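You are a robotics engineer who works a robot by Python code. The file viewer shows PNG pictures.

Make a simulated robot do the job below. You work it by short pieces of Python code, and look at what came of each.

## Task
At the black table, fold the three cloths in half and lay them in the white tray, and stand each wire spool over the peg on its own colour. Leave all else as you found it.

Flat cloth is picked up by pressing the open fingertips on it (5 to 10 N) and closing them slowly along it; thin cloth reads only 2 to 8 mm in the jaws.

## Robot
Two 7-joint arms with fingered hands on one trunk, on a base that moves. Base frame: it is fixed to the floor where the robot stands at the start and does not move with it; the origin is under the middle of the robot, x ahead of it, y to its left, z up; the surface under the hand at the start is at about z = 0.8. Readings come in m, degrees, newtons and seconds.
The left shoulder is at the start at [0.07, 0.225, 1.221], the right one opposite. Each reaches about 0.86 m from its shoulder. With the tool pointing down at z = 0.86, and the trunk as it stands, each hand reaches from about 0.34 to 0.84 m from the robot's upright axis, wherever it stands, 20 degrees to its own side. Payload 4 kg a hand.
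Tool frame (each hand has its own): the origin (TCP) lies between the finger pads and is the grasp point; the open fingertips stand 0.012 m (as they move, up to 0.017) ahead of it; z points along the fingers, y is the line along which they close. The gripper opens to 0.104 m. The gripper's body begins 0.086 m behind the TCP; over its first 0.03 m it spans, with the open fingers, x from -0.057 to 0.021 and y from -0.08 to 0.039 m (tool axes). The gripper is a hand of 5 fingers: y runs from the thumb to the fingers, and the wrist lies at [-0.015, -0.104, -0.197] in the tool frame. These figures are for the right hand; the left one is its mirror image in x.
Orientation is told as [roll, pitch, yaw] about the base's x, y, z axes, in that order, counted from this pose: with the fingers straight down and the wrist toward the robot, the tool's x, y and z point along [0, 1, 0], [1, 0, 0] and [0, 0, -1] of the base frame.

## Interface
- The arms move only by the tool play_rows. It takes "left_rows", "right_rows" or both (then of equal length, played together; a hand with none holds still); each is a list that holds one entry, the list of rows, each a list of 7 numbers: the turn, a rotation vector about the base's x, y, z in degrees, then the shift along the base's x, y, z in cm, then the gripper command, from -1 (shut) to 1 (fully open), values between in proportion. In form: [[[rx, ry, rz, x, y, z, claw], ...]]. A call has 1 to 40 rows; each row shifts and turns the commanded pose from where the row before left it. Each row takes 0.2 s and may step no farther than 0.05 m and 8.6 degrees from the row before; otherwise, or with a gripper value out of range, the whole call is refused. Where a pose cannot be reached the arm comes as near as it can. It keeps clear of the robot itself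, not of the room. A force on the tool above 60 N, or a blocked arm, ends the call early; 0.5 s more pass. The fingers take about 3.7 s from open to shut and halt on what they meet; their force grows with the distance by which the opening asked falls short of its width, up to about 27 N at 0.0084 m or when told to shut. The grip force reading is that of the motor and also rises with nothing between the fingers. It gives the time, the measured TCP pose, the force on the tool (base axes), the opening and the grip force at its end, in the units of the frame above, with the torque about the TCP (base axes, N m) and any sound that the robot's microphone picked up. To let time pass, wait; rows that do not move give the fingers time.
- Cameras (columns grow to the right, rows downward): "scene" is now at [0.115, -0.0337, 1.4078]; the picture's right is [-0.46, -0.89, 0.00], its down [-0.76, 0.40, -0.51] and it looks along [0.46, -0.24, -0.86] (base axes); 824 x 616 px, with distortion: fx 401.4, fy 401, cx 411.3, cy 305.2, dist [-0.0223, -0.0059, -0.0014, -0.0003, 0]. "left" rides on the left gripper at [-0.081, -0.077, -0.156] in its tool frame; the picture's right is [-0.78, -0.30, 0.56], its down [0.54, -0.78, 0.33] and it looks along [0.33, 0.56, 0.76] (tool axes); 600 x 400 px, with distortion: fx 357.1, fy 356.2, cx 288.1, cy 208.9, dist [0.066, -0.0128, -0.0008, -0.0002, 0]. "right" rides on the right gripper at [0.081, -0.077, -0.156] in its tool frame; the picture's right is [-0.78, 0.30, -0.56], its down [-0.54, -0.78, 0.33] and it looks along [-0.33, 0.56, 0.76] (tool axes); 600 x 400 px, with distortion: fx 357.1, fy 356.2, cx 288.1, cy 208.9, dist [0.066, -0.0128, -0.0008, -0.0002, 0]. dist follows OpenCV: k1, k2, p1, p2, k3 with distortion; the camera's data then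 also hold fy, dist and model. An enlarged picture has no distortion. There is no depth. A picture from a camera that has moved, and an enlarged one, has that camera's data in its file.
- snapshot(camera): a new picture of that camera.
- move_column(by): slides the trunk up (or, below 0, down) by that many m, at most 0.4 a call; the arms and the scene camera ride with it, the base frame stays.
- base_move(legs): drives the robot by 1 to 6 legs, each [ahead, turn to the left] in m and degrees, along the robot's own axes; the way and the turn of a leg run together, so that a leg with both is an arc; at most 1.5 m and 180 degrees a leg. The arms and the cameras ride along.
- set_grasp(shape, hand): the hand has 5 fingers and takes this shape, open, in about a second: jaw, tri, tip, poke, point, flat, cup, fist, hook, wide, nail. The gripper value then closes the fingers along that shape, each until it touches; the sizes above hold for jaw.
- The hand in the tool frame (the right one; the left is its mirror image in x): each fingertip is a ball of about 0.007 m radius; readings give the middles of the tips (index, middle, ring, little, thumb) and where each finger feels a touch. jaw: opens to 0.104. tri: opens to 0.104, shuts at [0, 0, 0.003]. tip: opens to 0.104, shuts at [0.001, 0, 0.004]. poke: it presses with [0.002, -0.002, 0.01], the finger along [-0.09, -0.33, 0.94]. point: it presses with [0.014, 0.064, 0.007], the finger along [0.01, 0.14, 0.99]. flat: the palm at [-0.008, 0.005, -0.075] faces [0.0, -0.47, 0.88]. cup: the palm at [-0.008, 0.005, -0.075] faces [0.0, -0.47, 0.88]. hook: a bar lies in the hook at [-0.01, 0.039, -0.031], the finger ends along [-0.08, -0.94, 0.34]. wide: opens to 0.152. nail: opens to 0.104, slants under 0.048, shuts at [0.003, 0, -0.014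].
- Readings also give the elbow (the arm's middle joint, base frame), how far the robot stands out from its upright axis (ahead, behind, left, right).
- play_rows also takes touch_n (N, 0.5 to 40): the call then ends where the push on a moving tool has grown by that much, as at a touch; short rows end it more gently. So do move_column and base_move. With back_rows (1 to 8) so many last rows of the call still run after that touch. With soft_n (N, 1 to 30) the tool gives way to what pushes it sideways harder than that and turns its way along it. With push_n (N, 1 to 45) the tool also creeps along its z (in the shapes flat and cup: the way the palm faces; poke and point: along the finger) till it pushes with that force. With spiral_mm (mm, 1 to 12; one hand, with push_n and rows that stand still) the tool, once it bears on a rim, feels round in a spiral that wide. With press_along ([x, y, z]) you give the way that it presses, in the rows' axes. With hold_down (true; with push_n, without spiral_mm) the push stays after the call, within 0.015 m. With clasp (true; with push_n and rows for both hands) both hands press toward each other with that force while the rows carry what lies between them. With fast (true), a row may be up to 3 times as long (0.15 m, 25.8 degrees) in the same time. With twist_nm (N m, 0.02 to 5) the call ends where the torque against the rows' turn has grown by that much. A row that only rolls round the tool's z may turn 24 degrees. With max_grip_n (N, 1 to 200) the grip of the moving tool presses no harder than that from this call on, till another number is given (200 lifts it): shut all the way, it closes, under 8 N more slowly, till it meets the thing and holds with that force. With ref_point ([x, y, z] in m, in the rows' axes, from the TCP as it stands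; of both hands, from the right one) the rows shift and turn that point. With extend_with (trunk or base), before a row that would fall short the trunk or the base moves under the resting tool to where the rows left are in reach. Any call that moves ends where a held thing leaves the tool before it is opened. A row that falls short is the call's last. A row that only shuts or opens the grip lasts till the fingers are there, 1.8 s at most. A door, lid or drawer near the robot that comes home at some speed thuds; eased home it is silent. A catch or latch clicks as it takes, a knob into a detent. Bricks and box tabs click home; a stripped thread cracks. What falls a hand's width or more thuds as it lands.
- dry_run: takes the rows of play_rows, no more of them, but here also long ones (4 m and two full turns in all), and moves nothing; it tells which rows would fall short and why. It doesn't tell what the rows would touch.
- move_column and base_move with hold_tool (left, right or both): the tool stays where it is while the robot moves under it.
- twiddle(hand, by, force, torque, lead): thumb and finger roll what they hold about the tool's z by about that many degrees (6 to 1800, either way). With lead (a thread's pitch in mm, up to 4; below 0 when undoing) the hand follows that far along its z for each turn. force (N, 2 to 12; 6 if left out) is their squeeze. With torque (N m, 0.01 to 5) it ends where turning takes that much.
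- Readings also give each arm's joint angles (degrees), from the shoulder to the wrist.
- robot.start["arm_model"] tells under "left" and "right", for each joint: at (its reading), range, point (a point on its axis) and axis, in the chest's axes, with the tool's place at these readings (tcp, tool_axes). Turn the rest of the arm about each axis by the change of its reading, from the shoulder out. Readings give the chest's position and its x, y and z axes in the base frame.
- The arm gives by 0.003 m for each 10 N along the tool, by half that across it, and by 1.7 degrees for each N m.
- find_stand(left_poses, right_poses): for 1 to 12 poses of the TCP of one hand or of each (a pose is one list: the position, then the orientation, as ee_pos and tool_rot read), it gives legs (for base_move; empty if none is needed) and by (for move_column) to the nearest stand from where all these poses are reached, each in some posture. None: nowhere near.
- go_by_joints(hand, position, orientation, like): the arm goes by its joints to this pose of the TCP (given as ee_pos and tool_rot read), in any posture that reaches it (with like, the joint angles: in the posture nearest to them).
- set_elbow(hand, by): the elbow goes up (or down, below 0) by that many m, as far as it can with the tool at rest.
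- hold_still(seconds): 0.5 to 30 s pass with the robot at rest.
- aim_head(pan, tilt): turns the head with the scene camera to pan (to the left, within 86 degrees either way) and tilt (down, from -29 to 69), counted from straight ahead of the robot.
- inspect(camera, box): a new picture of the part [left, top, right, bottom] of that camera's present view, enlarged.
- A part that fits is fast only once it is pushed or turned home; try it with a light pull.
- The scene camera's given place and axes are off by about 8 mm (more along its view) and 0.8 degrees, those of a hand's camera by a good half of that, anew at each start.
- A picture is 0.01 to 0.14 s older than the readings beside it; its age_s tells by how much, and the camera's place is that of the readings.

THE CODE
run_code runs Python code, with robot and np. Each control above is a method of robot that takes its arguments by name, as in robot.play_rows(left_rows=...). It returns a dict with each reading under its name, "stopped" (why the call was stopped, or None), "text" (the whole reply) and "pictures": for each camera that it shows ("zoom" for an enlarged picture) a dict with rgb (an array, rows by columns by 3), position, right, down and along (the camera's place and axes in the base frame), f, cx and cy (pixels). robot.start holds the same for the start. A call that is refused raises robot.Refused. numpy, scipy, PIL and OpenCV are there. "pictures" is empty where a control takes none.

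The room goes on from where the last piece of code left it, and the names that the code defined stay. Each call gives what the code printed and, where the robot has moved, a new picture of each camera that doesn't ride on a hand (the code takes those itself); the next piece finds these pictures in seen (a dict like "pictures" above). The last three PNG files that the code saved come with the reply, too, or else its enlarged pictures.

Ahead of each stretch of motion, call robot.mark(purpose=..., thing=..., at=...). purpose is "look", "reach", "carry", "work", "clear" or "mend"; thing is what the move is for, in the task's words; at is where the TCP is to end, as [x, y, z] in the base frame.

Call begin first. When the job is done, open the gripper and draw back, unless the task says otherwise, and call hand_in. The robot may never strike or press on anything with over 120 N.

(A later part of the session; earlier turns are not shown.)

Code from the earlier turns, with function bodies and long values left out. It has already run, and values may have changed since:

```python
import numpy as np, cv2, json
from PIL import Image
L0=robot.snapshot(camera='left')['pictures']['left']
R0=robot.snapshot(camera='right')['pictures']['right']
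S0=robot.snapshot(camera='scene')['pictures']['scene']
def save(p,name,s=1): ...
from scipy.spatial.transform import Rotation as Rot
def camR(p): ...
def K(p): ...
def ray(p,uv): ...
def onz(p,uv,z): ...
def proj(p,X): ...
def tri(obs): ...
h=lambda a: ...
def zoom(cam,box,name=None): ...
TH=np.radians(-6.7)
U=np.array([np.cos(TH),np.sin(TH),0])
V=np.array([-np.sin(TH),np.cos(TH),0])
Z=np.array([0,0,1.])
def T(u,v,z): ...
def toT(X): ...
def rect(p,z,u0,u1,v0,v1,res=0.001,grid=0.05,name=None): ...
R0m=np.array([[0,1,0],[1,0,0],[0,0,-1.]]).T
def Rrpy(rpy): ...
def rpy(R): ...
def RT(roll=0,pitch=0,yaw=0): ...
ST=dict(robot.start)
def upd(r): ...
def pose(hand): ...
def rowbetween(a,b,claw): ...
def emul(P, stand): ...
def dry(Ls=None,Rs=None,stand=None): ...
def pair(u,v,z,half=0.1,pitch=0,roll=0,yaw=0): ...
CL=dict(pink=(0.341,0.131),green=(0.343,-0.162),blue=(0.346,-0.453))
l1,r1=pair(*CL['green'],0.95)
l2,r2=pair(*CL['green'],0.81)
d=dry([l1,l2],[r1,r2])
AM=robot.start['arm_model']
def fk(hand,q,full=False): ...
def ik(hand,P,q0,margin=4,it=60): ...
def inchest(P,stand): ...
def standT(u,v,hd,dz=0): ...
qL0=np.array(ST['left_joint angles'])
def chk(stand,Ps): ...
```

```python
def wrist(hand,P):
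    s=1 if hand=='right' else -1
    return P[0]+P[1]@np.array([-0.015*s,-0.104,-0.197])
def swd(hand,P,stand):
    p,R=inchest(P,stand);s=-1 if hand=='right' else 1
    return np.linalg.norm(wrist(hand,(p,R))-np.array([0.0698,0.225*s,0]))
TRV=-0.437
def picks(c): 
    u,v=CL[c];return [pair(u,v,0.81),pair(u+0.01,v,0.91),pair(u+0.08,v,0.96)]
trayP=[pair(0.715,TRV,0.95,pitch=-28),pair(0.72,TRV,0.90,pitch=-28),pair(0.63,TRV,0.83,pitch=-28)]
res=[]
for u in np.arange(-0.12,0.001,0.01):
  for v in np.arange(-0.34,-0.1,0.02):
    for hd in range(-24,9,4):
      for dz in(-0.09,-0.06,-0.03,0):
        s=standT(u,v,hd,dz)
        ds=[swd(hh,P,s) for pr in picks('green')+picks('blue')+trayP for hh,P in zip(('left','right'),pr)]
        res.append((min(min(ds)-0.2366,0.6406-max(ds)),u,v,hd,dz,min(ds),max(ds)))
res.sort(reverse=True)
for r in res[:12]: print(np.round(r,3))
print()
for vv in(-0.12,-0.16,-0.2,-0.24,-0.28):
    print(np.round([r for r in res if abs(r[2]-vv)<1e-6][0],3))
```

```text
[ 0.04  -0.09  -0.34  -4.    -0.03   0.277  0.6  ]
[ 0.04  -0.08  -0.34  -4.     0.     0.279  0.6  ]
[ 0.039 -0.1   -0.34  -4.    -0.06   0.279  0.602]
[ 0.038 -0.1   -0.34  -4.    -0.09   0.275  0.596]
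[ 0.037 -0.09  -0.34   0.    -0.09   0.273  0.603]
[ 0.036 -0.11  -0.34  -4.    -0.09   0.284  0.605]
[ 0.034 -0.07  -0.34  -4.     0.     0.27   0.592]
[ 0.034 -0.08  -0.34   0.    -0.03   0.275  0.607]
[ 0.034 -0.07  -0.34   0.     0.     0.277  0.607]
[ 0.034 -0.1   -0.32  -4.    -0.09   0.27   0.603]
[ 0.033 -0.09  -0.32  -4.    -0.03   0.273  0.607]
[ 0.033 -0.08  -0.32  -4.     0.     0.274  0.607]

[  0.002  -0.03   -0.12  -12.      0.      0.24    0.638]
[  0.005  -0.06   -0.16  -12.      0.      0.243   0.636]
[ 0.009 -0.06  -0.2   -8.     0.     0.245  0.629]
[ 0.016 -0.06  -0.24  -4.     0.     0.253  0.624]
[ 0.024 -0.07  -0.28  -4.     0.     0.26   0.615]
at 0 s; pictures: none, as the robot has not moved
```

```python
def short(d): return {k:v for k,v in d.items() if 'fingertips' not in k and k not in('text','pictures','stopped')}
sA=standT(-0.07,-0.30,-4)
def drypairs(prs,s): return short(dry([p[0] for p in prs],[p[1] for p in prs],s))
for c in('green','blue'):
    print(c,drypairs([pair(CL[c][0]+0.08,CL[c][1],0.96)]+picks(c)+trayP,sA))
for hd in(15,20,25,30,35,40):
    s=standT(-0.07,-0.30,hd)
    print('pink',hd,[round(swd(hh,P,s),3) for pr in picks('pink') for hh,P in zip(('left','right'),pr)],drypairs([pair(CL['pink'][0]+0.05,CL['pink'][1],0.96)]+picks('pink'),s))
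print(drypairs([pair(0.5,-0.3,0.95,half=0.05)],sA))
```

```text
green {'every row is in reach': ''}
blue {'every row is in reach': ''}
pink 15 [np.float64(0.481), np.float64(0.587), np.float64(0.452), np.float64(0.561), np.float64(0.493), np.float64(0.581)] {'right hand would fall short': "row 2, 3, 4 (row 2: the arm would meet the robot's body; short by 0.145 m and 0.0 degrees; no clear posture reaches the last pose from here; it does with the tool turned by [15.0, -26.0, 0.0] degrees about the base axes; with extend_with the robot looks for a place from which the rows are in reach)"}
pink 20 [np.float64(0.494), np.float64(0.571), np.float64(0.466), np.float64(0.545), np.float64(0.509), np.float64(0.563)] {'every row is in reach': ''}
pink 25 [np.float64(0.508), np.float64(0.555), np.float64(0.482), np.float64(0.528), np.float64(0.527), np.float64(0.545)] {'every row is in reach': ''}
pink 30 [np.float64(0.524), np.float64(0.539), np.float64(0.499), np.float64(0.51), np.float64(0.545), np.float64(0.526)] {'every row is in reach': ''}
pink 35 [np.float64(0.541), np.float64(0.522), np.float64(0.517), np.float64(0.492), np.float64(0.564), np.float64(0.506)] {'every row is in reach': ''}
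pink 40 [np.float64(0.559), np.float64(0.504), np.float64(0.536), np.float64(0.473), np.float64(0.584), np.float64(0.486)] {'every row is in reach': ''}
{'every row is in reach': ''}
at 0 s; pictures: scene
```

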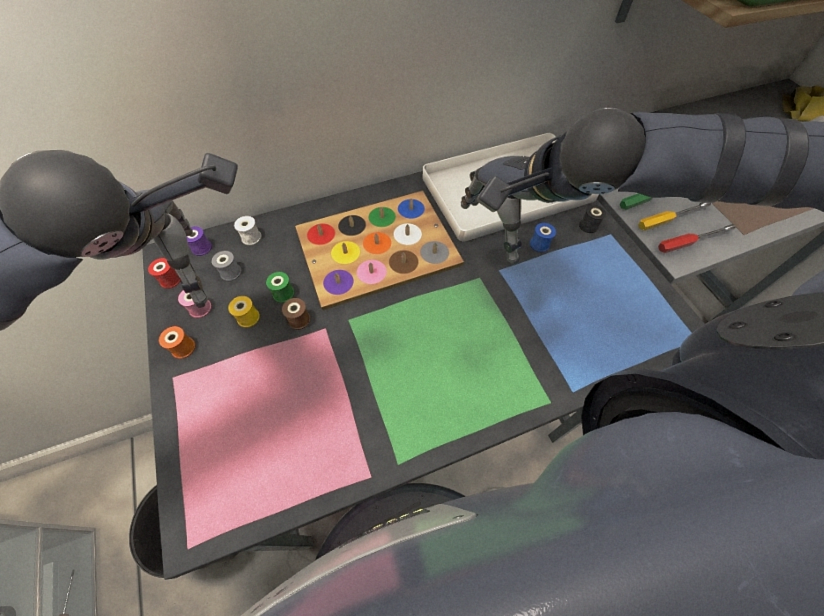

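```python
print('cam box centre',onz(S0,h((439,347)),1.165),[onz(S0,h(q),1.165) for q in[(476,335),(460,386),(410,308)]])
robot.mark(purpose='look',thing='floor beside the black table',at=list(ST['right_ee_pos']))
r=upd(robot.aim_head(pan=-86,tilt=45));SR=r['pictures']['scene'];save(SR,'a.png')
r=upd(robot.aim_head(pan=86,tilt=45));SL=r['pictures']['scene'];save(SL,'b.png')
print(r['text'])
```

```text
cam box centre [ 0.4424 -0.0122  1.165 ] [array([ 0.4424, -0.0288,  1.165 ]), array([ 0.4139, -0.0144,  1.165 ]), array([ 0.475 , -0.0064,  1.165 ])]
Traceback (most recent call last):
  File "code10", line 4, in <module>
    r=upd(robot.aim_head(pan=-86,tilt=45));SR=r['pictures']['scene'];save(SR,'a.png')
                                              ~~~~~~~~~~~~~^^^^^^^^^
KeyError: 'scene'
at 2 s; pictures: scene
```

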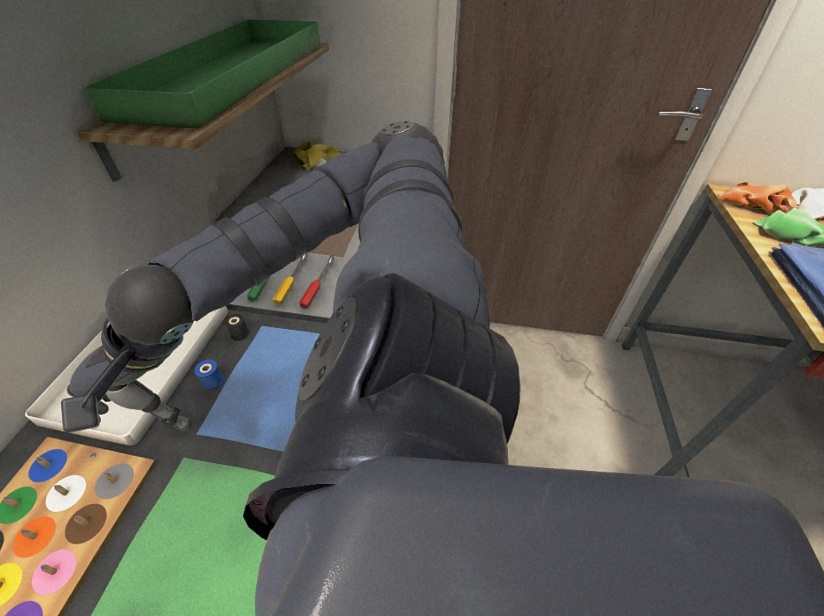

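```python
SR=seen['scene']
print({k:v for k,v in SR.items() if k!='rgb'})
for z in(0.75,0.85,0.95):
    print(z,[toT(onz(SR,q,z)) for q in[(708,184),(823,345)]])
print('feet',[toT(onz(SR,q,0)) for q in[(626,349),(690,478),(500,325)]])
print('shelf',[toT(onz(SR,q,1.2)) for q in[(80,132),(195,143),(328,45)]])
def snap(c): return robot.snapshot(camera=c)['pictures'][c]
r=upd(robot.aim_head(pan=86,tilt=45))
print(r['text'])
```

```text
{'position': array([ 0.0566, -0.0886,  1.4278]), 'right': array([-0.9974, -0.0717,  0.0001]), 'down': array([-0.0509,  0.7059, -0.7064]), 'along': array([ 0.0506, -0.7046, -0.7078]), 'f': 401.4, 'cx': 411.3, 'cy': 305.2, 'fy': 401.0, 'dist': array([-0.0223, -0.0059, -0.0014, -0.0003,  0.    ]), 'model': 'radial', 'age_s': 0.096}
0.75 [array([-0.7138, -1.5277,  0.75  ]), array([-0.7355, -0.7932,  0.75  ])]
0.85 [array([-0.5987, -1.3143,  0.85  ]), array([-0.6172, -0.6882,  0.85  ])]
0.95 [array([-0.4836, -1.1009,  0.95  ]), array([-0.4988, -0.5832,  0.95  ])]
feet [array([-0.6819, -1.3864,  0.    ]), array([-0.8053, -0.8106, -0.    ]), array([-0.1094, -1.4289,  0.    ])]
shelf [array([ 0.6532, -0.5653,  1.2   ]), array([ 0.4581, -0.5566,  1.2   ]), array([ 0.4614, -1.1119,  1.2   ])]
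time: 4.7
left_ee_pos: [0.5099, 0.0745, 1.0031]
left_tool_rot: [0.0, -0.1, 0.2]
left_wrist_force: [0.2, 0.2, -0.2]
left_wrist_torque: [-0.03, 0.01, -0.01]
left_grip_width: 0.1037
left_finger_force: 0.1
left_shape: jaw
left_fingertips: [[-0.0056, 0.0573, 0.0033], [0.0111, 0.0587, 0.0042], [0.0278, 0.0603, -0.0001], [0.0434, 0.0572, -0.0196], [0.0004, -0.0597, 0.0028]]
left_joint angles: [67.9, 31.7, -69.4, 118.5, 40.1, -98.0, 73.8]
left_elbow: [0.342, 0.382, 1.119]
right_ee_pos: [0.4166, -0.3157, 0.9645]
right_tool_rot: [0.0, 0.1, -0.1]
right_wrist_force: [0.0, 0.0, -0.1]
right_wrist_torque: [0.01, 0.0, 0.0]
right_grip_width: 0.1037
right_finger_force: 0.0
right_shape: jaw
right_fingertips: [[0.0057, 0.0587, 0.0031], [-0.0113, 0.0589, 0.0038], [-0.0286, 0.0591, -0.0005], [-0.0424, 0.0571, -0.0187], [-0.0003, -0.0593, 0.0016]]
right_joint angles: [35.1, 86.9, -47.9, 137.3, 47.3, -61.6, 60.0]
right_elbow: [0.1, -0.554, 1.202]
trunk travel left (down, up): [-0.716, 0.224]
robot x, y, heading: [0.0001, 0.0019, 0.1]
stands out: [0.58, 0.27, 0.45, 0.62]
chest position: [0.0002, -0.0001, 1.2213]
chest axes: [[1.0, 0.0, -0.0001], [0.0, 1.0, 0.0001], [0.0001, -0.0001, 1.0]]
head pan, tilt: [85.8, 45.0]
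at 5 s; pictures: scene
```

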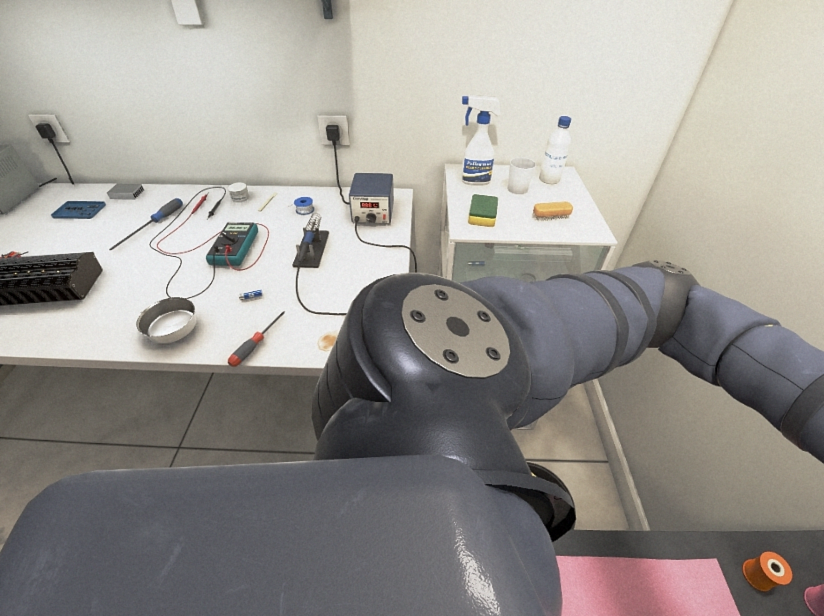

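```python
SL=seen['scene']
print('white table edge',[toT(onz(SL,q,0.8)) for q in[(0,358),(320,370)]],'cabinet',[toT(onz(SL,q,0.85)) for q in[(450,242),(615,245)]])
def legs_to(stand,back=False):
    x,y,hd=ST['robot x, y, heading'];dx,dy=stand[0]-x,stand[1]-y
    a=np.degrees(np.arctan2(dy,dx));d=np.hypot(dx,dy)
    if back: a+=180;d=-d
    w=lambda t:(t+180)%360-180
    return [[0.0,float(w(a-hd))],[float(d),0.0],[0.0,float(w(stand[2]-a))]]
lg=legs_to(standT(-0.07,-0.30,28),back=True);print(lg)
robot.mark(purpose='reach',thing='pink cloth',at=list(T(0.341,0.131,0.81)))
upd(robot.aim_head(pan=5,tilt=52))
r=upd(robot.base_move(legs=lg))
print(r['text'])
```

```text
white table edge [array([-0.8009,  0.5325,  0.8   ]), array([-0.1482,  0.5385,  0.8   ])] cabinet [array([0.1039, 0.891 , 0.85  ]), array([0.5019, 0.8976, 0.85  ])]
[[0.0, 70.16778097485917], [-0.30988014579466844, 0.0], [0.0, -48.96778097485918]]
time: 14.2
left_ee_pos: [0.3499, -0.0394, 1.0029]
left_tool_rot: [0.0, -0.1, 20.2]
left_wrist_force: [0.3, 0.5, -0.3]
left_wrist_torque: [0.08, -0.02, 0.15]
left_grip_width: 0.1037
left_finger_force: 0.0
left_shape: jaw
left_fingertips: [[-0.0056, 0.0573, 0.0033], [0.0111, 0.0587, 0.0042], [0.0278, 0.0603, -0.0001], [0.0434, 0.0572, -0.0196], [0.0004, -0.0597, 0.0028]]
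left_joint angles: [67.8, 31.6, -69.3, 118.5, 40.1, -98.0, 73.7]
left_elbow: [0.087, 0.192, 1.118]
right_ee_pos: [0.3964, -0.438, 0.9647]
right_tool_rot: [0.0, 0.1, 20.0]
right_wrist_force: [0.5, 0.1, 0.1]
right_wrist_torque: [0.0, 0.18, -0.09]
right_grip_width: 0.1037
right_finger_force: 0.1
right_shape: jaw
right_fingertips: [[0.0057, 0.0587, 0.0031], [-0.0113, 0.0589, 0.0038], [-0.0286, 0.0591, -0.0005], [-0.0424, 0.0571, -0.0187], [-0.0003, -0.0593, 0.0016]]
right_joint angles: [35.1, 86.8, -47.8, 137.2, 47.3, -61.7, 60.0]
right_elbow: [0.18, -0.77, 1.202]
trunk travel left (down, up): [-0.716, 0.224]
robot x, y, heading: [-0.1011, -0.2818, 20.1]
stands out: [0.58, 0.27, 0.45, 0.62]
chest position: [-0.1033, -0.2844, 1.2213]
chest axes: [[0.9394, 0.343, -0.0003], [-0.343, 0.9394, 0.0], [0.0003, 0.0001, 1.0]]
head pan, tilt: [5.1, 52.0]
at 14 s; pictures: scene
```

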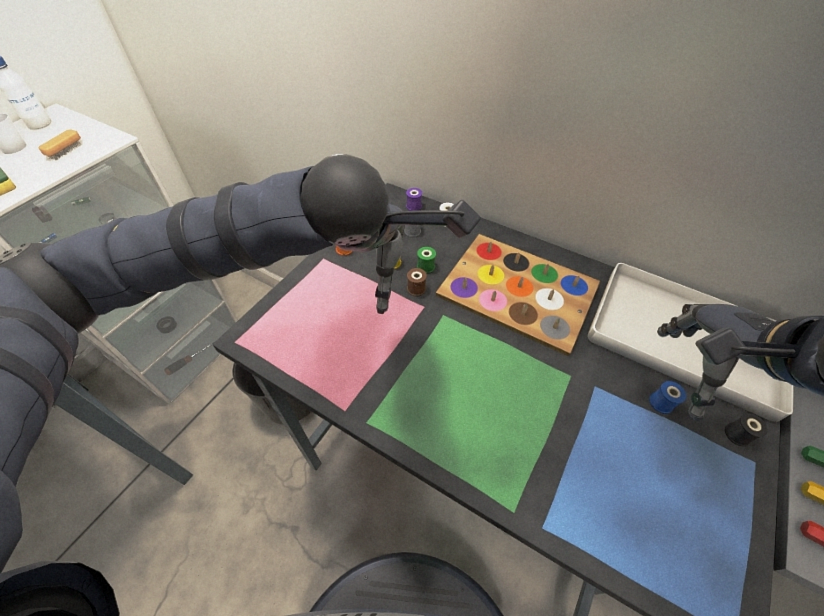

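```python
S1=snap('scene');L1=snap('left');R1=snap('right')
rect(S1,0.8,0.1,0.85,-0.75,0.35,res=0.0008,name='r1.png')
rect(L1,0.8,0.1,0.85,-0.75,0.35,res=0.0008,name='r2.png')
rect(R1,0.8,0.1,0.85,-0.75,0.35,res=0.0008,name='r3.png')
```

```text
at 14 s; pictures: r1.png, r2.png, r3.png
```

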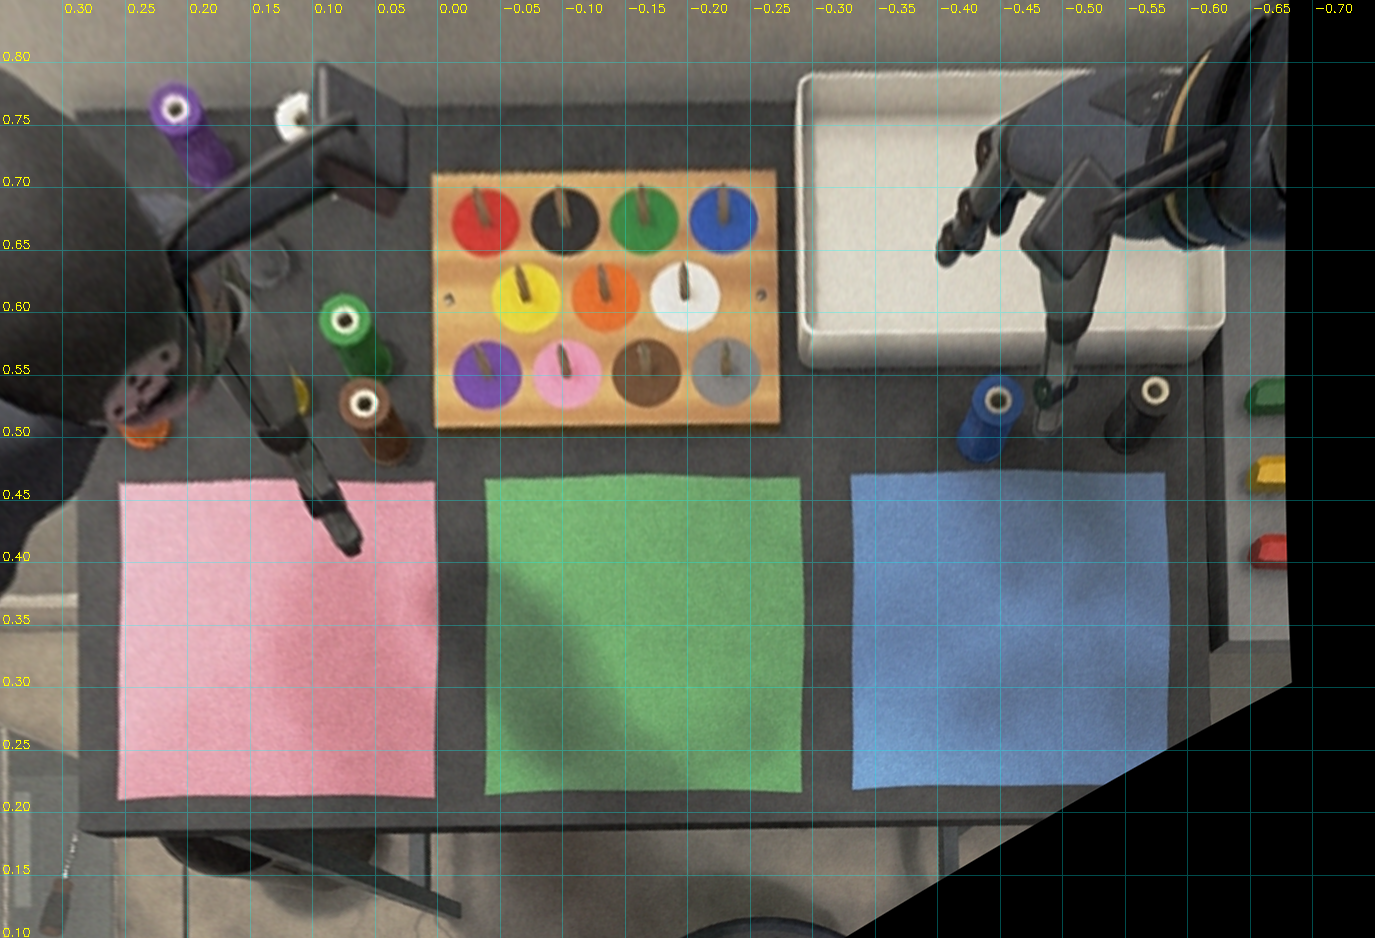

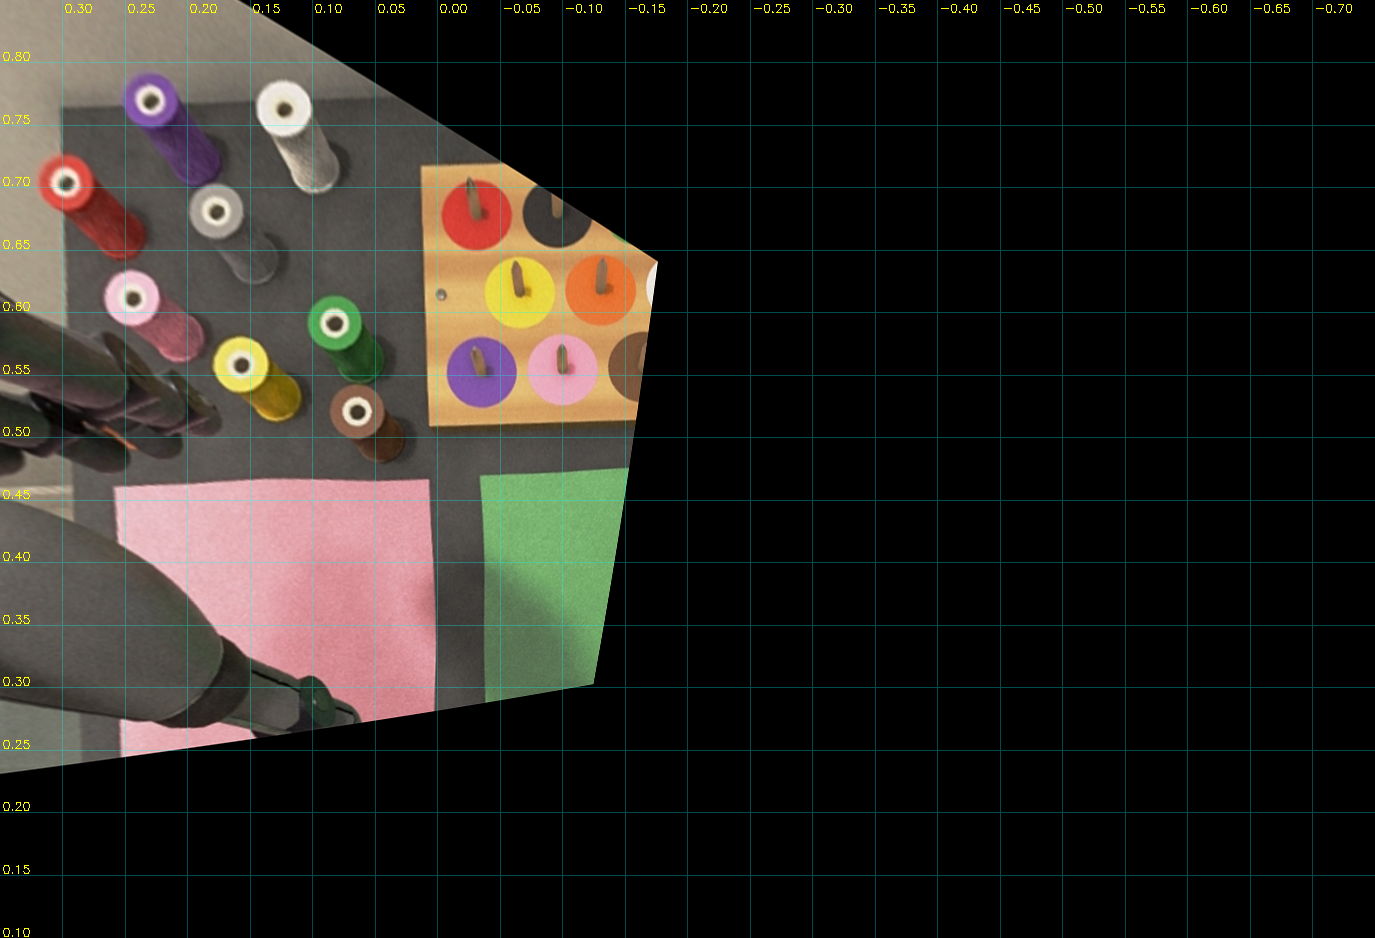

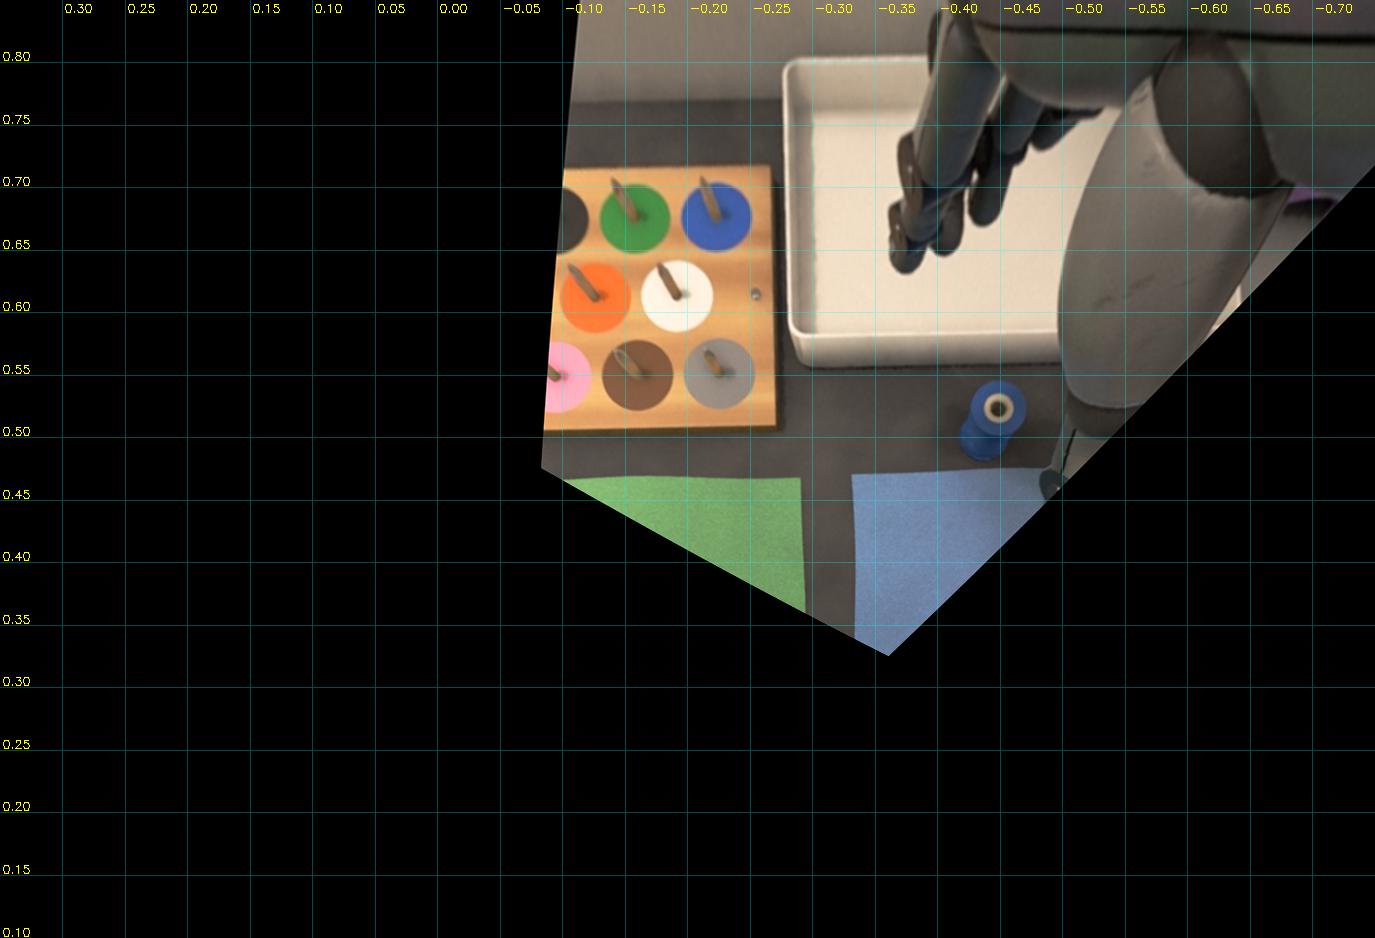

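```python
from scipy.interpolate import PchipInterpolator
VIEWS=[('scene',S0),('left',L0),('right',R0),('scene',S1),('left',L1),('right',R1),('scene',SR)]
CL=dict(pink=(0.339,0.129),green=(0.342,-0.164),blue=(0.346,-0.457))
CLAW=dict(left=1.0,right=1.0)
def claw_of(w): return float(np.clip(w/0.104*2-1,-1,1))
def plan(W,step=0.04,astep=7.0,ease=True,nmin=2,start=None):
    # W: {hand:[(pos,R,claw),...]} -> {hand:rows}; smooth path through the waypoints
    full={}
    for hd,w in W.items():
        p,R=(start or {}).get(hd) or pose(hd)
        full[hd]=[(p,R,CLAW[hd])]+list(w)
    n=len(next(iter(full.values())))
    seg=np.zeros(n-1)
    for w in full.values():
        for i in range(n-1):
            seg[i]=max(seg[i],np.linalg.norm(w[i+1][0]-w[i][0])/step,np.degrees(Rot.from_matrix(w[i+1][1]@w[i][1].T).magnitude())/astep,1e-3)
    s=np.r_[0,np.cumsum(seg)]
    N=max(nmin,int(np.ceil(s[-1]+(2 if ease else 0))))
    while True:
        wts=np.ones(N)
        if ease and N>=4: wts[0]=0.35;wts[1]=0.75;wts[-1]=0.3;wts[-2]=0.7
        ts=np.r_[0,np.cumsum(wts)]/wts.sum()*s[-1]
        out={};ok=True
        for hd,w in full.items():
            Rr=w[-1][1]
            Y=np.array([np.r_[x[0],Rot.from_matrix(x[1]@Rr.T).as_rotvec(),x[2]] for x in w])
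            y=PchipInterpolator(s,Y)(ts) if n>2 else Y[0]+np.outer(ts/s[-1],Y[1]-Y[0])
            Ps=[(a[:3],Rot.from_rotvec(a[3:6]).as_matrix()@Rr) for a in y]
            rows=[rowbetween(Ps[i],Ps[i+1],float(np.clip(y[i+1,6],-1,1))) for i in range(N)]
            A=np.array(rows)
            if np.linalg.norm(A[:,:3],axis=1).max()>8.5 or np.linalg.norm(A[:,3:6],axis=1).max()>4.95: ok=False
            out[hd]=rows
        if ok: return out
        N+=1
def show(hands=('left','right')):
    print('t',ST['time'],'stopped:',ST['stopped'])
    for hd in hands:
        p,R=pose(hd);e=rpy(R);e[2]-=np.degrees(TH)
        print(' ',hd,'uvz',toT(p),'rpy',e.round(1),'F',ST[hd+'_wrist_force'],'w',ST[hd+'_grip_width'],'gf',ST[hd+'_finger_force'],'q',ST[hd+'_joint angles'])
LAST={}
def play(rows,**kw):
    N=len(next(iter(rows.values())))
    for i in range(0,N,40):
        r=upd(robot.play_rows(**{hd+'_rows':[rw[i:i+40]] for hd,rw in rows.items()},**kw))
        for hd,rw in rows.items(): CLAW[hd]=rw[min(N,i+40)-1][6]
        LAST.clear();LAST.update(r)
        if r['stopped']: break
    return r
def extra(r=None):
    r=r or LAST
    base=set(robot.start.keys())
    for k,v in r.items():
        if k not in base: print('  *',k,':',v)
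def dryrows(rows): return short(robot.dry_run(**{hd+'_rows':[rw[:40]] for hd,rw in rows.items()}))
HALF=0.101;ROLL=3
def pw(u,v,z,claw,pitch=0,roll=ROLL,half=HALF):
    l,r=pair(u,v,z,half=half,pitch=pitch,roll=roll);return (l[0],l[1],claw),(r[0],r[1],claw)
def both(lst): return dict(left=[a[0] for a in lst],right=[a[1] for a in lst])
print('wrists',[toT(wrist(hd,P)) for hd,P in zip(('left','right'),pw(0.339,0.129,0.83,0))])
u,v=CL['pink'];c=claw_of(0.06)
W=both([pw(u+0.01,v,0.90,c,pitch=-1),pw(u,v,0.83,c,pitch=-1)])
W['right'][0]=(T(u+0.015,v-HALF-0.03,0.90),W['right'][0][1],c)
rows=plan(W);print(len(rows['left']),dryrows(rows))
```

```text
wrists [array([0.235 , 0.2553, 1.0259]), array([0.235 , 0.0027, 1.0259])]
15 {'every row is in reach': ''}
at 14 s; pictures: scene
```

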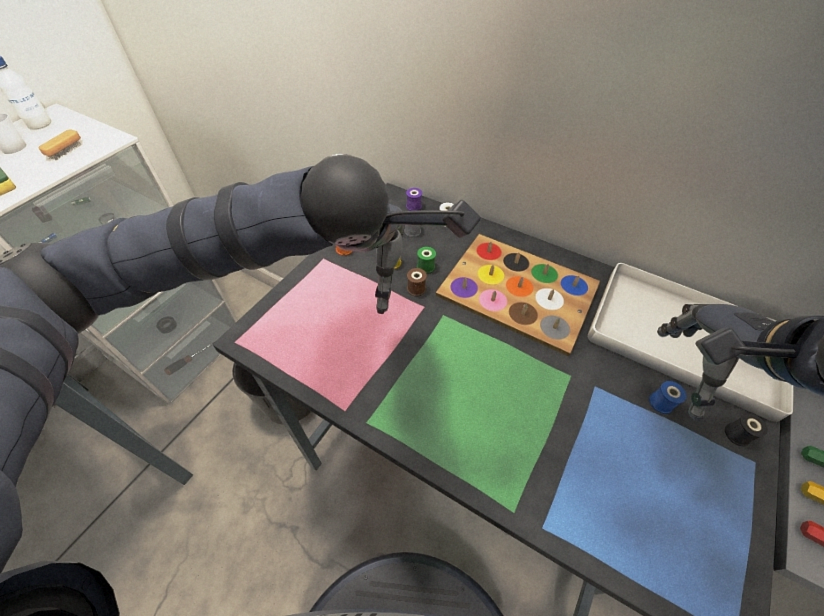

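```python
def overlay_tool(z,hand,pts,name):
    im=np.asarray(z['rgb']).astype(np.uint8).copy();p,R=pose(hand)
    for line,col in pts:
        uv=proj(z,p+np.array(line)@R.T)
        cv2.polylines(im,[uv.round().astype(np.int32)],False,col,1)
    Image.fromarray(im).save(name)
z=zoom('scene',[420,180,510,250])
lines=[([[-x,-0.12,-0.165],[-x,-0.04,-0.165]],(255,255,0) if abs(x-0.1)<1e-6 else (0,255,255)) for x in(0.06,0.08,0.1,0.12)]
lines.append(([[-0.081,-0.077,-0.156],[-0.081,-0.077,-0.15]],(255,0,0)))
overlay_tool(z,'left',lines,'a.png')
z=zoom('scene',[680,310,770,390])
lines=[([[x,-0.12,-0.165],[x,-0.04,-0.165]],(255,255,0) if abs(x-0.1)<1e-6 else (0,255,255)) for x in(0.06,0.08,0.1,0.12)]
lines.append(([[0.081,-0.077,-0.156],[0.081,-0.077,-0.15]],(255,0,0)))
overlay_tool(z,'right',lines,'b.png')
```

```text
at 14 s; pictures: a.png, b.png
```

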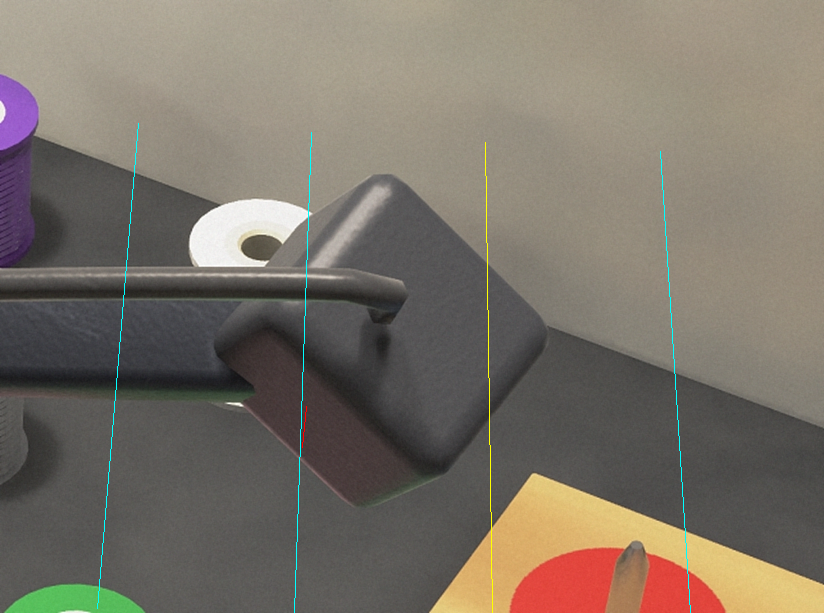

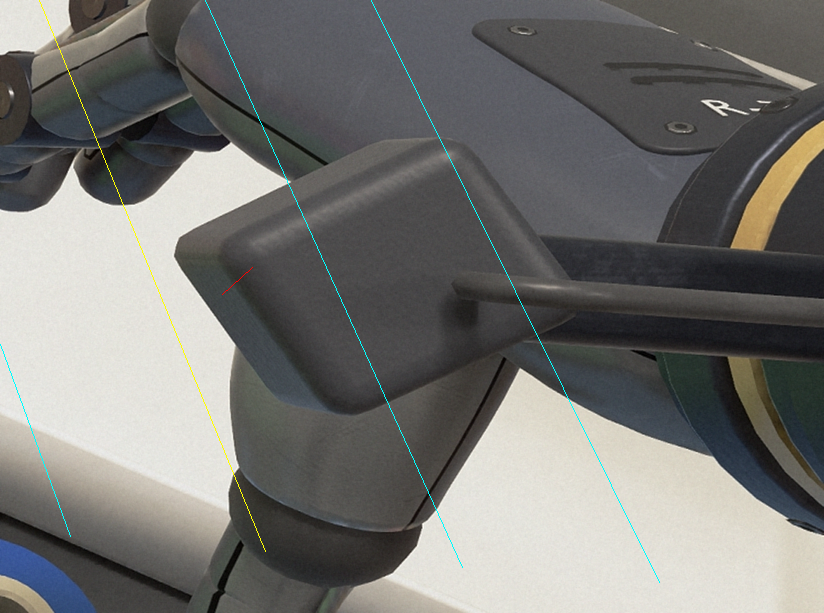

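```python
HALF=0.103;ROLL=6
def pw(u,v,z,claw,pitch=0,roll=None,half=None):
    l,r=pair(u,v,z,half=half or HALF,pitch=pitch,roll=ROLL if roll is None else roll);return (l[0],l[1],claw),(r[0],r[1],claw)
u,v=CL['pink'];c=claw_of(0.06)
W=both([pw(u+0.01,v,0.89,c,pitch=-2),pw(u,v,0.83,c,pitch=-2)])
W['right'][0]=(T(u+0.015,v-HALF-0.03,0.89),W['right'][0][1],c)
rows=plan(W);print(len(rows['left']),dryrows(rows))
robot.mark(purpose='reach',thing='pink cloth',at=list(T(u,v+HALF,0.815)))
play(rows);show();extra()
for hd in('left','right'):
    p,R=pose(hd);print(hd,ST[hd+'_fingertips']);print(np.array([toT(p+R@np.array(t)) for t in ST[hd+'_fingertips']]))
L=snap('left');R_=snap('right');save(L,'a.png',1.5);save(R_,'b.png',1.5)
VIEWS+=[('left',L),('right',R_)]
```

```text
15 {'every row is in reach': ''}
t 17.7 stopped: None
  left uvz [0.3385 0.2326 0.8302] rpy [-6.  -1.9  0.1] F [-0.3, -0.5, 0.1] w 0.0614 gf 0.1 q [49.4, 53.3, -64.1, 81.4, 77.4, -40.2, -4.9]
  right uvz [0.3383 0.0267 0.8296] rpy [ 6.1 -1.8  0.2] F [0.0, -0.8, 1.0] w 0.0608 gf 0.0 q [52.4, -3.7, -83.0, 80.7, 12.5, -98.0, 106.3]
  * left joints allow a turn about the tool's z of : [80.0, -170.0]
  * right joints allow a turn about the tool's z of : [30.0, -100.0]
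left [[-0.0063, 0.038, 0.004], [0.0108, 0.0369, 0.0038], [0.0266, 0.0382, 0.0003], [0.0433, 0.0403, -0.0125], [0.0001, -0.0381, 0.0024]]
[[0.3766 0.226  0.8281]
 [0.3755 0.243  0.8265]
 [0.3767 0.2591 0.8284]
 [0.3784 0.277  0.8394]
 [0.3005 0.2324 0.8265]]
right [[0.0064, 0.0376, 0.0041], [-0.0115, 0.0368, 0.0041], [-0.0271, 0.0382, -0.0005], [-0.0431, 0.0409, -0.0122], [0.0006, -0.0362, 0.0024]]
[[ 0.376   0.0336  0.8274]
 [ 0.3753  0.0158  0.8255]
 [ 0.3767 -0.0002  0.8284]
 [ 0.3791 -0.0174  0.8384]
 [ 0.3022  0.0274  0.8261]]
at 18 s; pictures: scene, a.png, b.png
```

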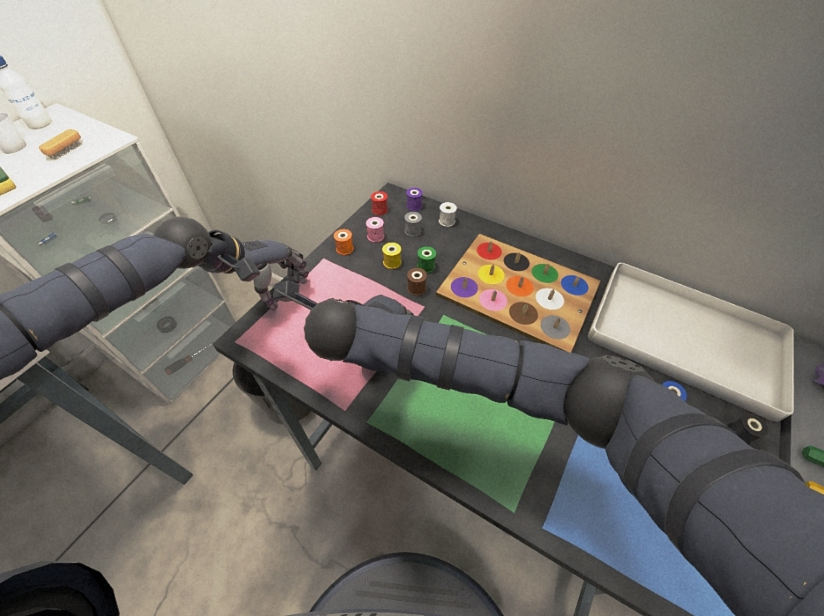

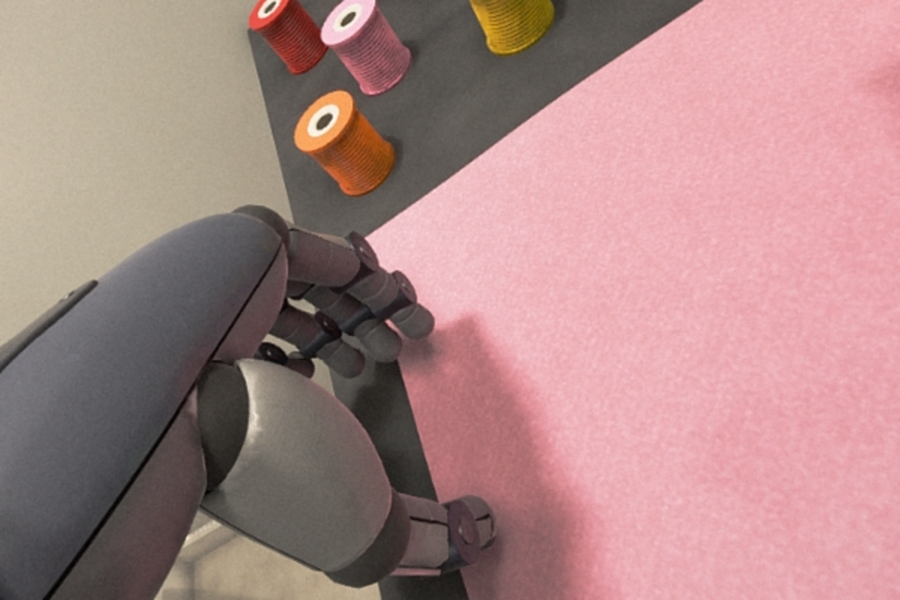

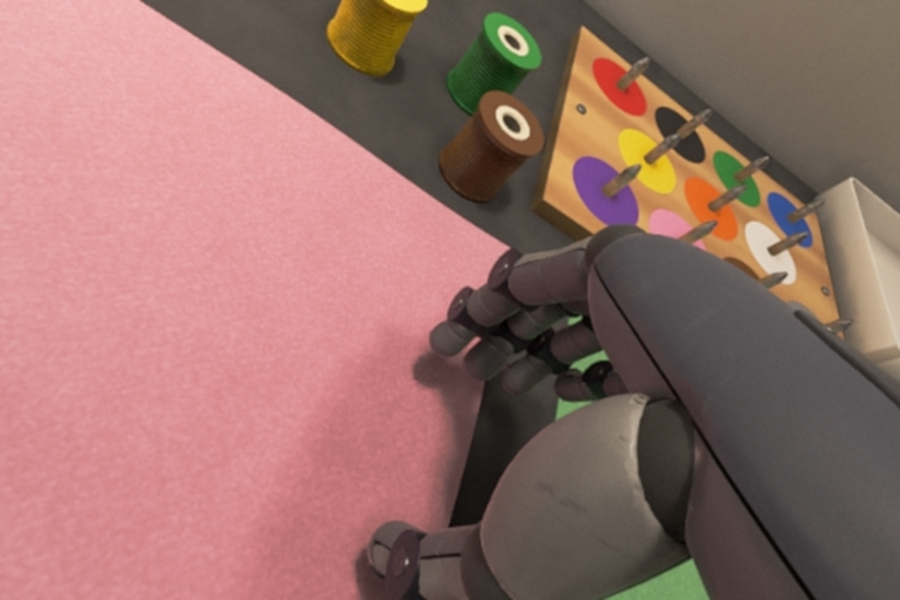

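```python
S2=seen['scene'];VIEWS.append(('scene',S2))
robot.mark(purpose='work',thing='pink cloth',at=list(T(u,v+HALF,0.812)))
c=claw_of(0.06)
rows=[[0,0,0,0,0,-0.7,c],[0,0,0,0,0,-0.6,c]]+[[0,0,0,0,0,0,c]]*5
play(dict(left=rows,right=rows),push_n=7);show();extra()
rows=[[0,0,0,0,0,0,float(x)] for x in np.linspace(c,-1,13)[1:]]+[[0,0,0,0,0,0,-1]]*2
play(dict(left=rows,right=rows),push_n=7);show();extra()
print(LAST['text'])
L=snap('left');R_=snap('right');save(L,'a.png',1.5);save(R_,'b.png',1.5)
```

```text
t 19.6 stopped: None
  left uvz [0.3389 0.2314 0.8136] rpy [-5.9 -1.7  0.1] F [-1.8, -0.2, 5.8] w 0.0605 gf 0.1 q [48.2, 51.8, -64.3, 79.2, 77.3, -38.9, -6.2]
  right uvz [0.338  0.0263 0.8135] rpy [ 6.2 -1.7  0.2] F [1.4, -0.8, 6.8] w 0.0608 gf 0.1 q [51.1, -3.9, -83.6, 78.6, 11.4, -95.7, 106.7]
  * left_mean force : [-1.15, -0.17, 7.56]
  * right_mean force : [0.75, -0.69, 3.29]
  * left joints allow a turn about the tool's z of : [70.0, -160.0]
  * right joints allow a turn about the tool's z of : [30.0, -100.0]
t 20.9 stopped: stopped in row 2 (right hand): the held thing left the tool; the commanded pose is now the measured one
  left uvz [0.3415 0.2307 0.8134] rpy [-6.  -2.   0.1] F [0.9, -0.8, 3.2] w 0.047 gf 0.0 q [48.1, 51.7, -64.2, 79.2, 77.3, -38.5, -6.3]
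  right uvz [0.3403 0.0258 0.8133] rpy [ 6.1 -2.   0.1] F [1.8, 0.7, 4.1] w 0.0482 gf 0.0 q [51.1, -3.8, -83.6, 78.6, 11.2, -95.9, 106.7]
  * left_mean force : [-2.4, 0.07, 4.74]
  * right_mean force : [0.61, -0.23, 3.54]
  * left joints allow a turn about the tool's z of : [70.0, -160.0]
  * right joints allow a turn about the tool's z of : [30.0, -100.0]
  * stopped in row 2 (right hand) : the held thing left the tool; the commanded pose is now the measured one
time: 20.9
left_ee_pos: [0.3661, 0.1893, 0.8134]
left_tool_rot: [-6.0, -2.0, -6.6]
left_wrist_force: [0.9, -0.8, 3.2]
left_mean force: [-2.4, 0.07, 4.74]
left_wrist_torque: [0.05, 0.01, 0.32]
left_grip_width: 0.047
left_finger_force: 0.0
left_shape: jaw
left_fingertips: [[-0.0064, 0.0318, 0.0037], [0.0103, 0.0317, 0.0039], [0.0272, 0.0326, 0.0002], [0.0431, 0.0344, -0.0115], [-0.0005, -0.0289, 0.0017]]
left_joint angles: [48.1, 51.7, -64.2, 79.2, 77.3, -38.5, -6.3]
left_elbow: [-0.042, 0.241, 1.081]
right_ee_pos: [0.341, -0.0141, 0.8133]
right_tool_rot: [6.1, -2.0, -6.6]
right_wrist_force: [1.8, 0.7, 4.1]
right_mean force: [0.61, -0.23, 3.54]
right_wrist_torque: [-0.14, 0.15, -0.02]
right_grip_width: 0.0482
right_finger_force: 0.0
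right_shape: jaw
right_fingertips: [[0.0067, 0.0313, 0.0039], [-0.0106, 0.0335, 0.004], [-0.0267, 0.0328, 0.0], [-0.0427, 0.0338, -0.0129], [0.0008, -0.0306, 0.0031]]
right_joint angles: [51.1, -3.8, -83.6, 78.6, 11.2, -95.9, 106.7]
right_elbow: [0.266, -0.345, 1.016]
left joints allow a turn about the tool's z of: [70.0, -160.0]
right joints allow a turn about the tool's z of: [30.0, -100.0]
trunk travel left (down, up): [-0.716, 0.224]
robot x, y, heading: [-0.1011, -0.2818, 20.1]
stands out: [0.67, 0.27, 0.55, 0.31]
chest position: [-0.1033, -0.2849, 1.2206]
chest axes: [[0.9393, 0.343, -0.0001], [-0.343, 0.9393, 0.0005], [0.0003, -0.0004, 1.0]]
head pan, tilt: [5.1, 52.0]
stopped in row 2 (right hand): the held thing left the tool; the commanded pose is now the measured one
at 21 s; pictures: scene, a.png, b.png
```

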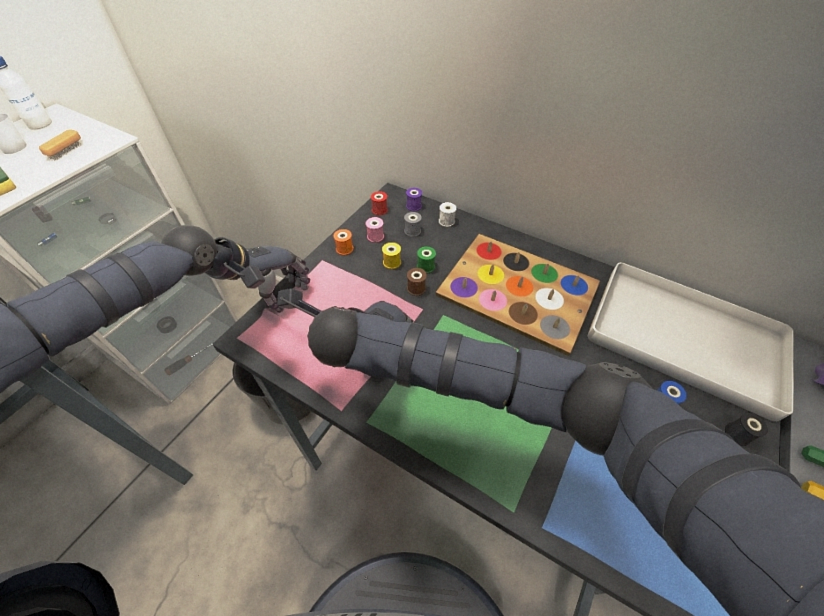

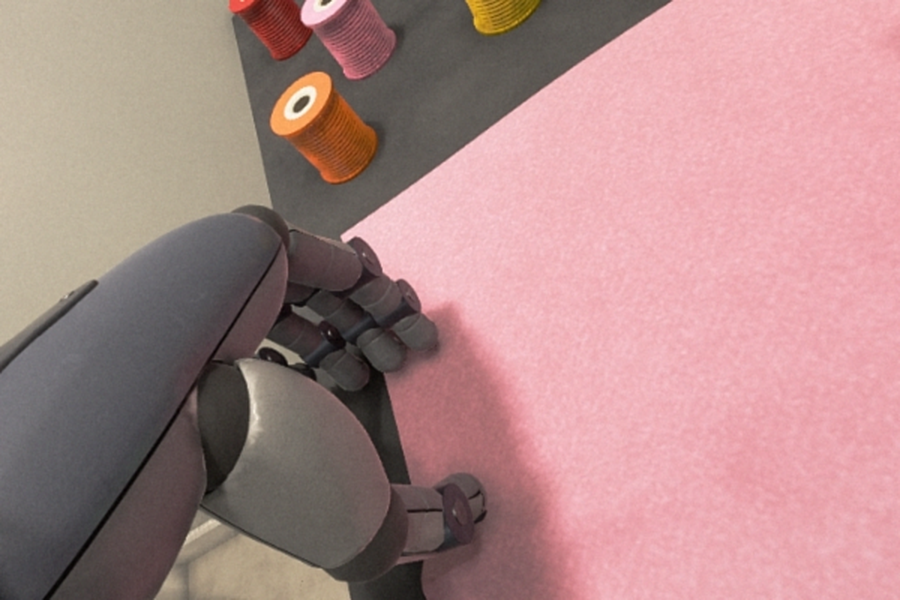

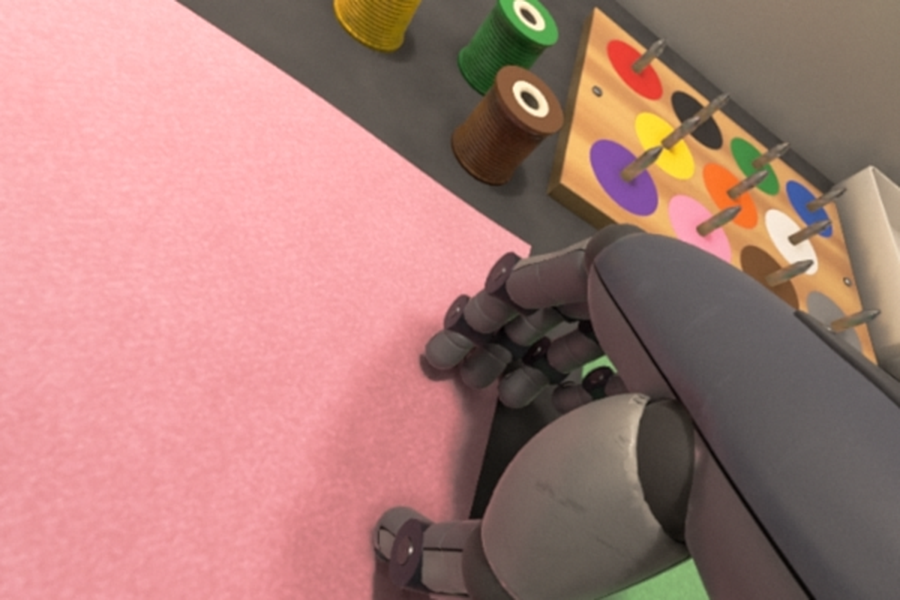

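```python
S3=seen['scene']
rect(S3,0.8,0.18,0.52,-0.06,0.32,res=0.0005,name='a.png')
zoom('scene',[220,240,330,330],'b.png')
zoom('left',[200,180,420,400],'c.png')
```

```text
at 21 s; pictures: a.png, b.png, c.png
```

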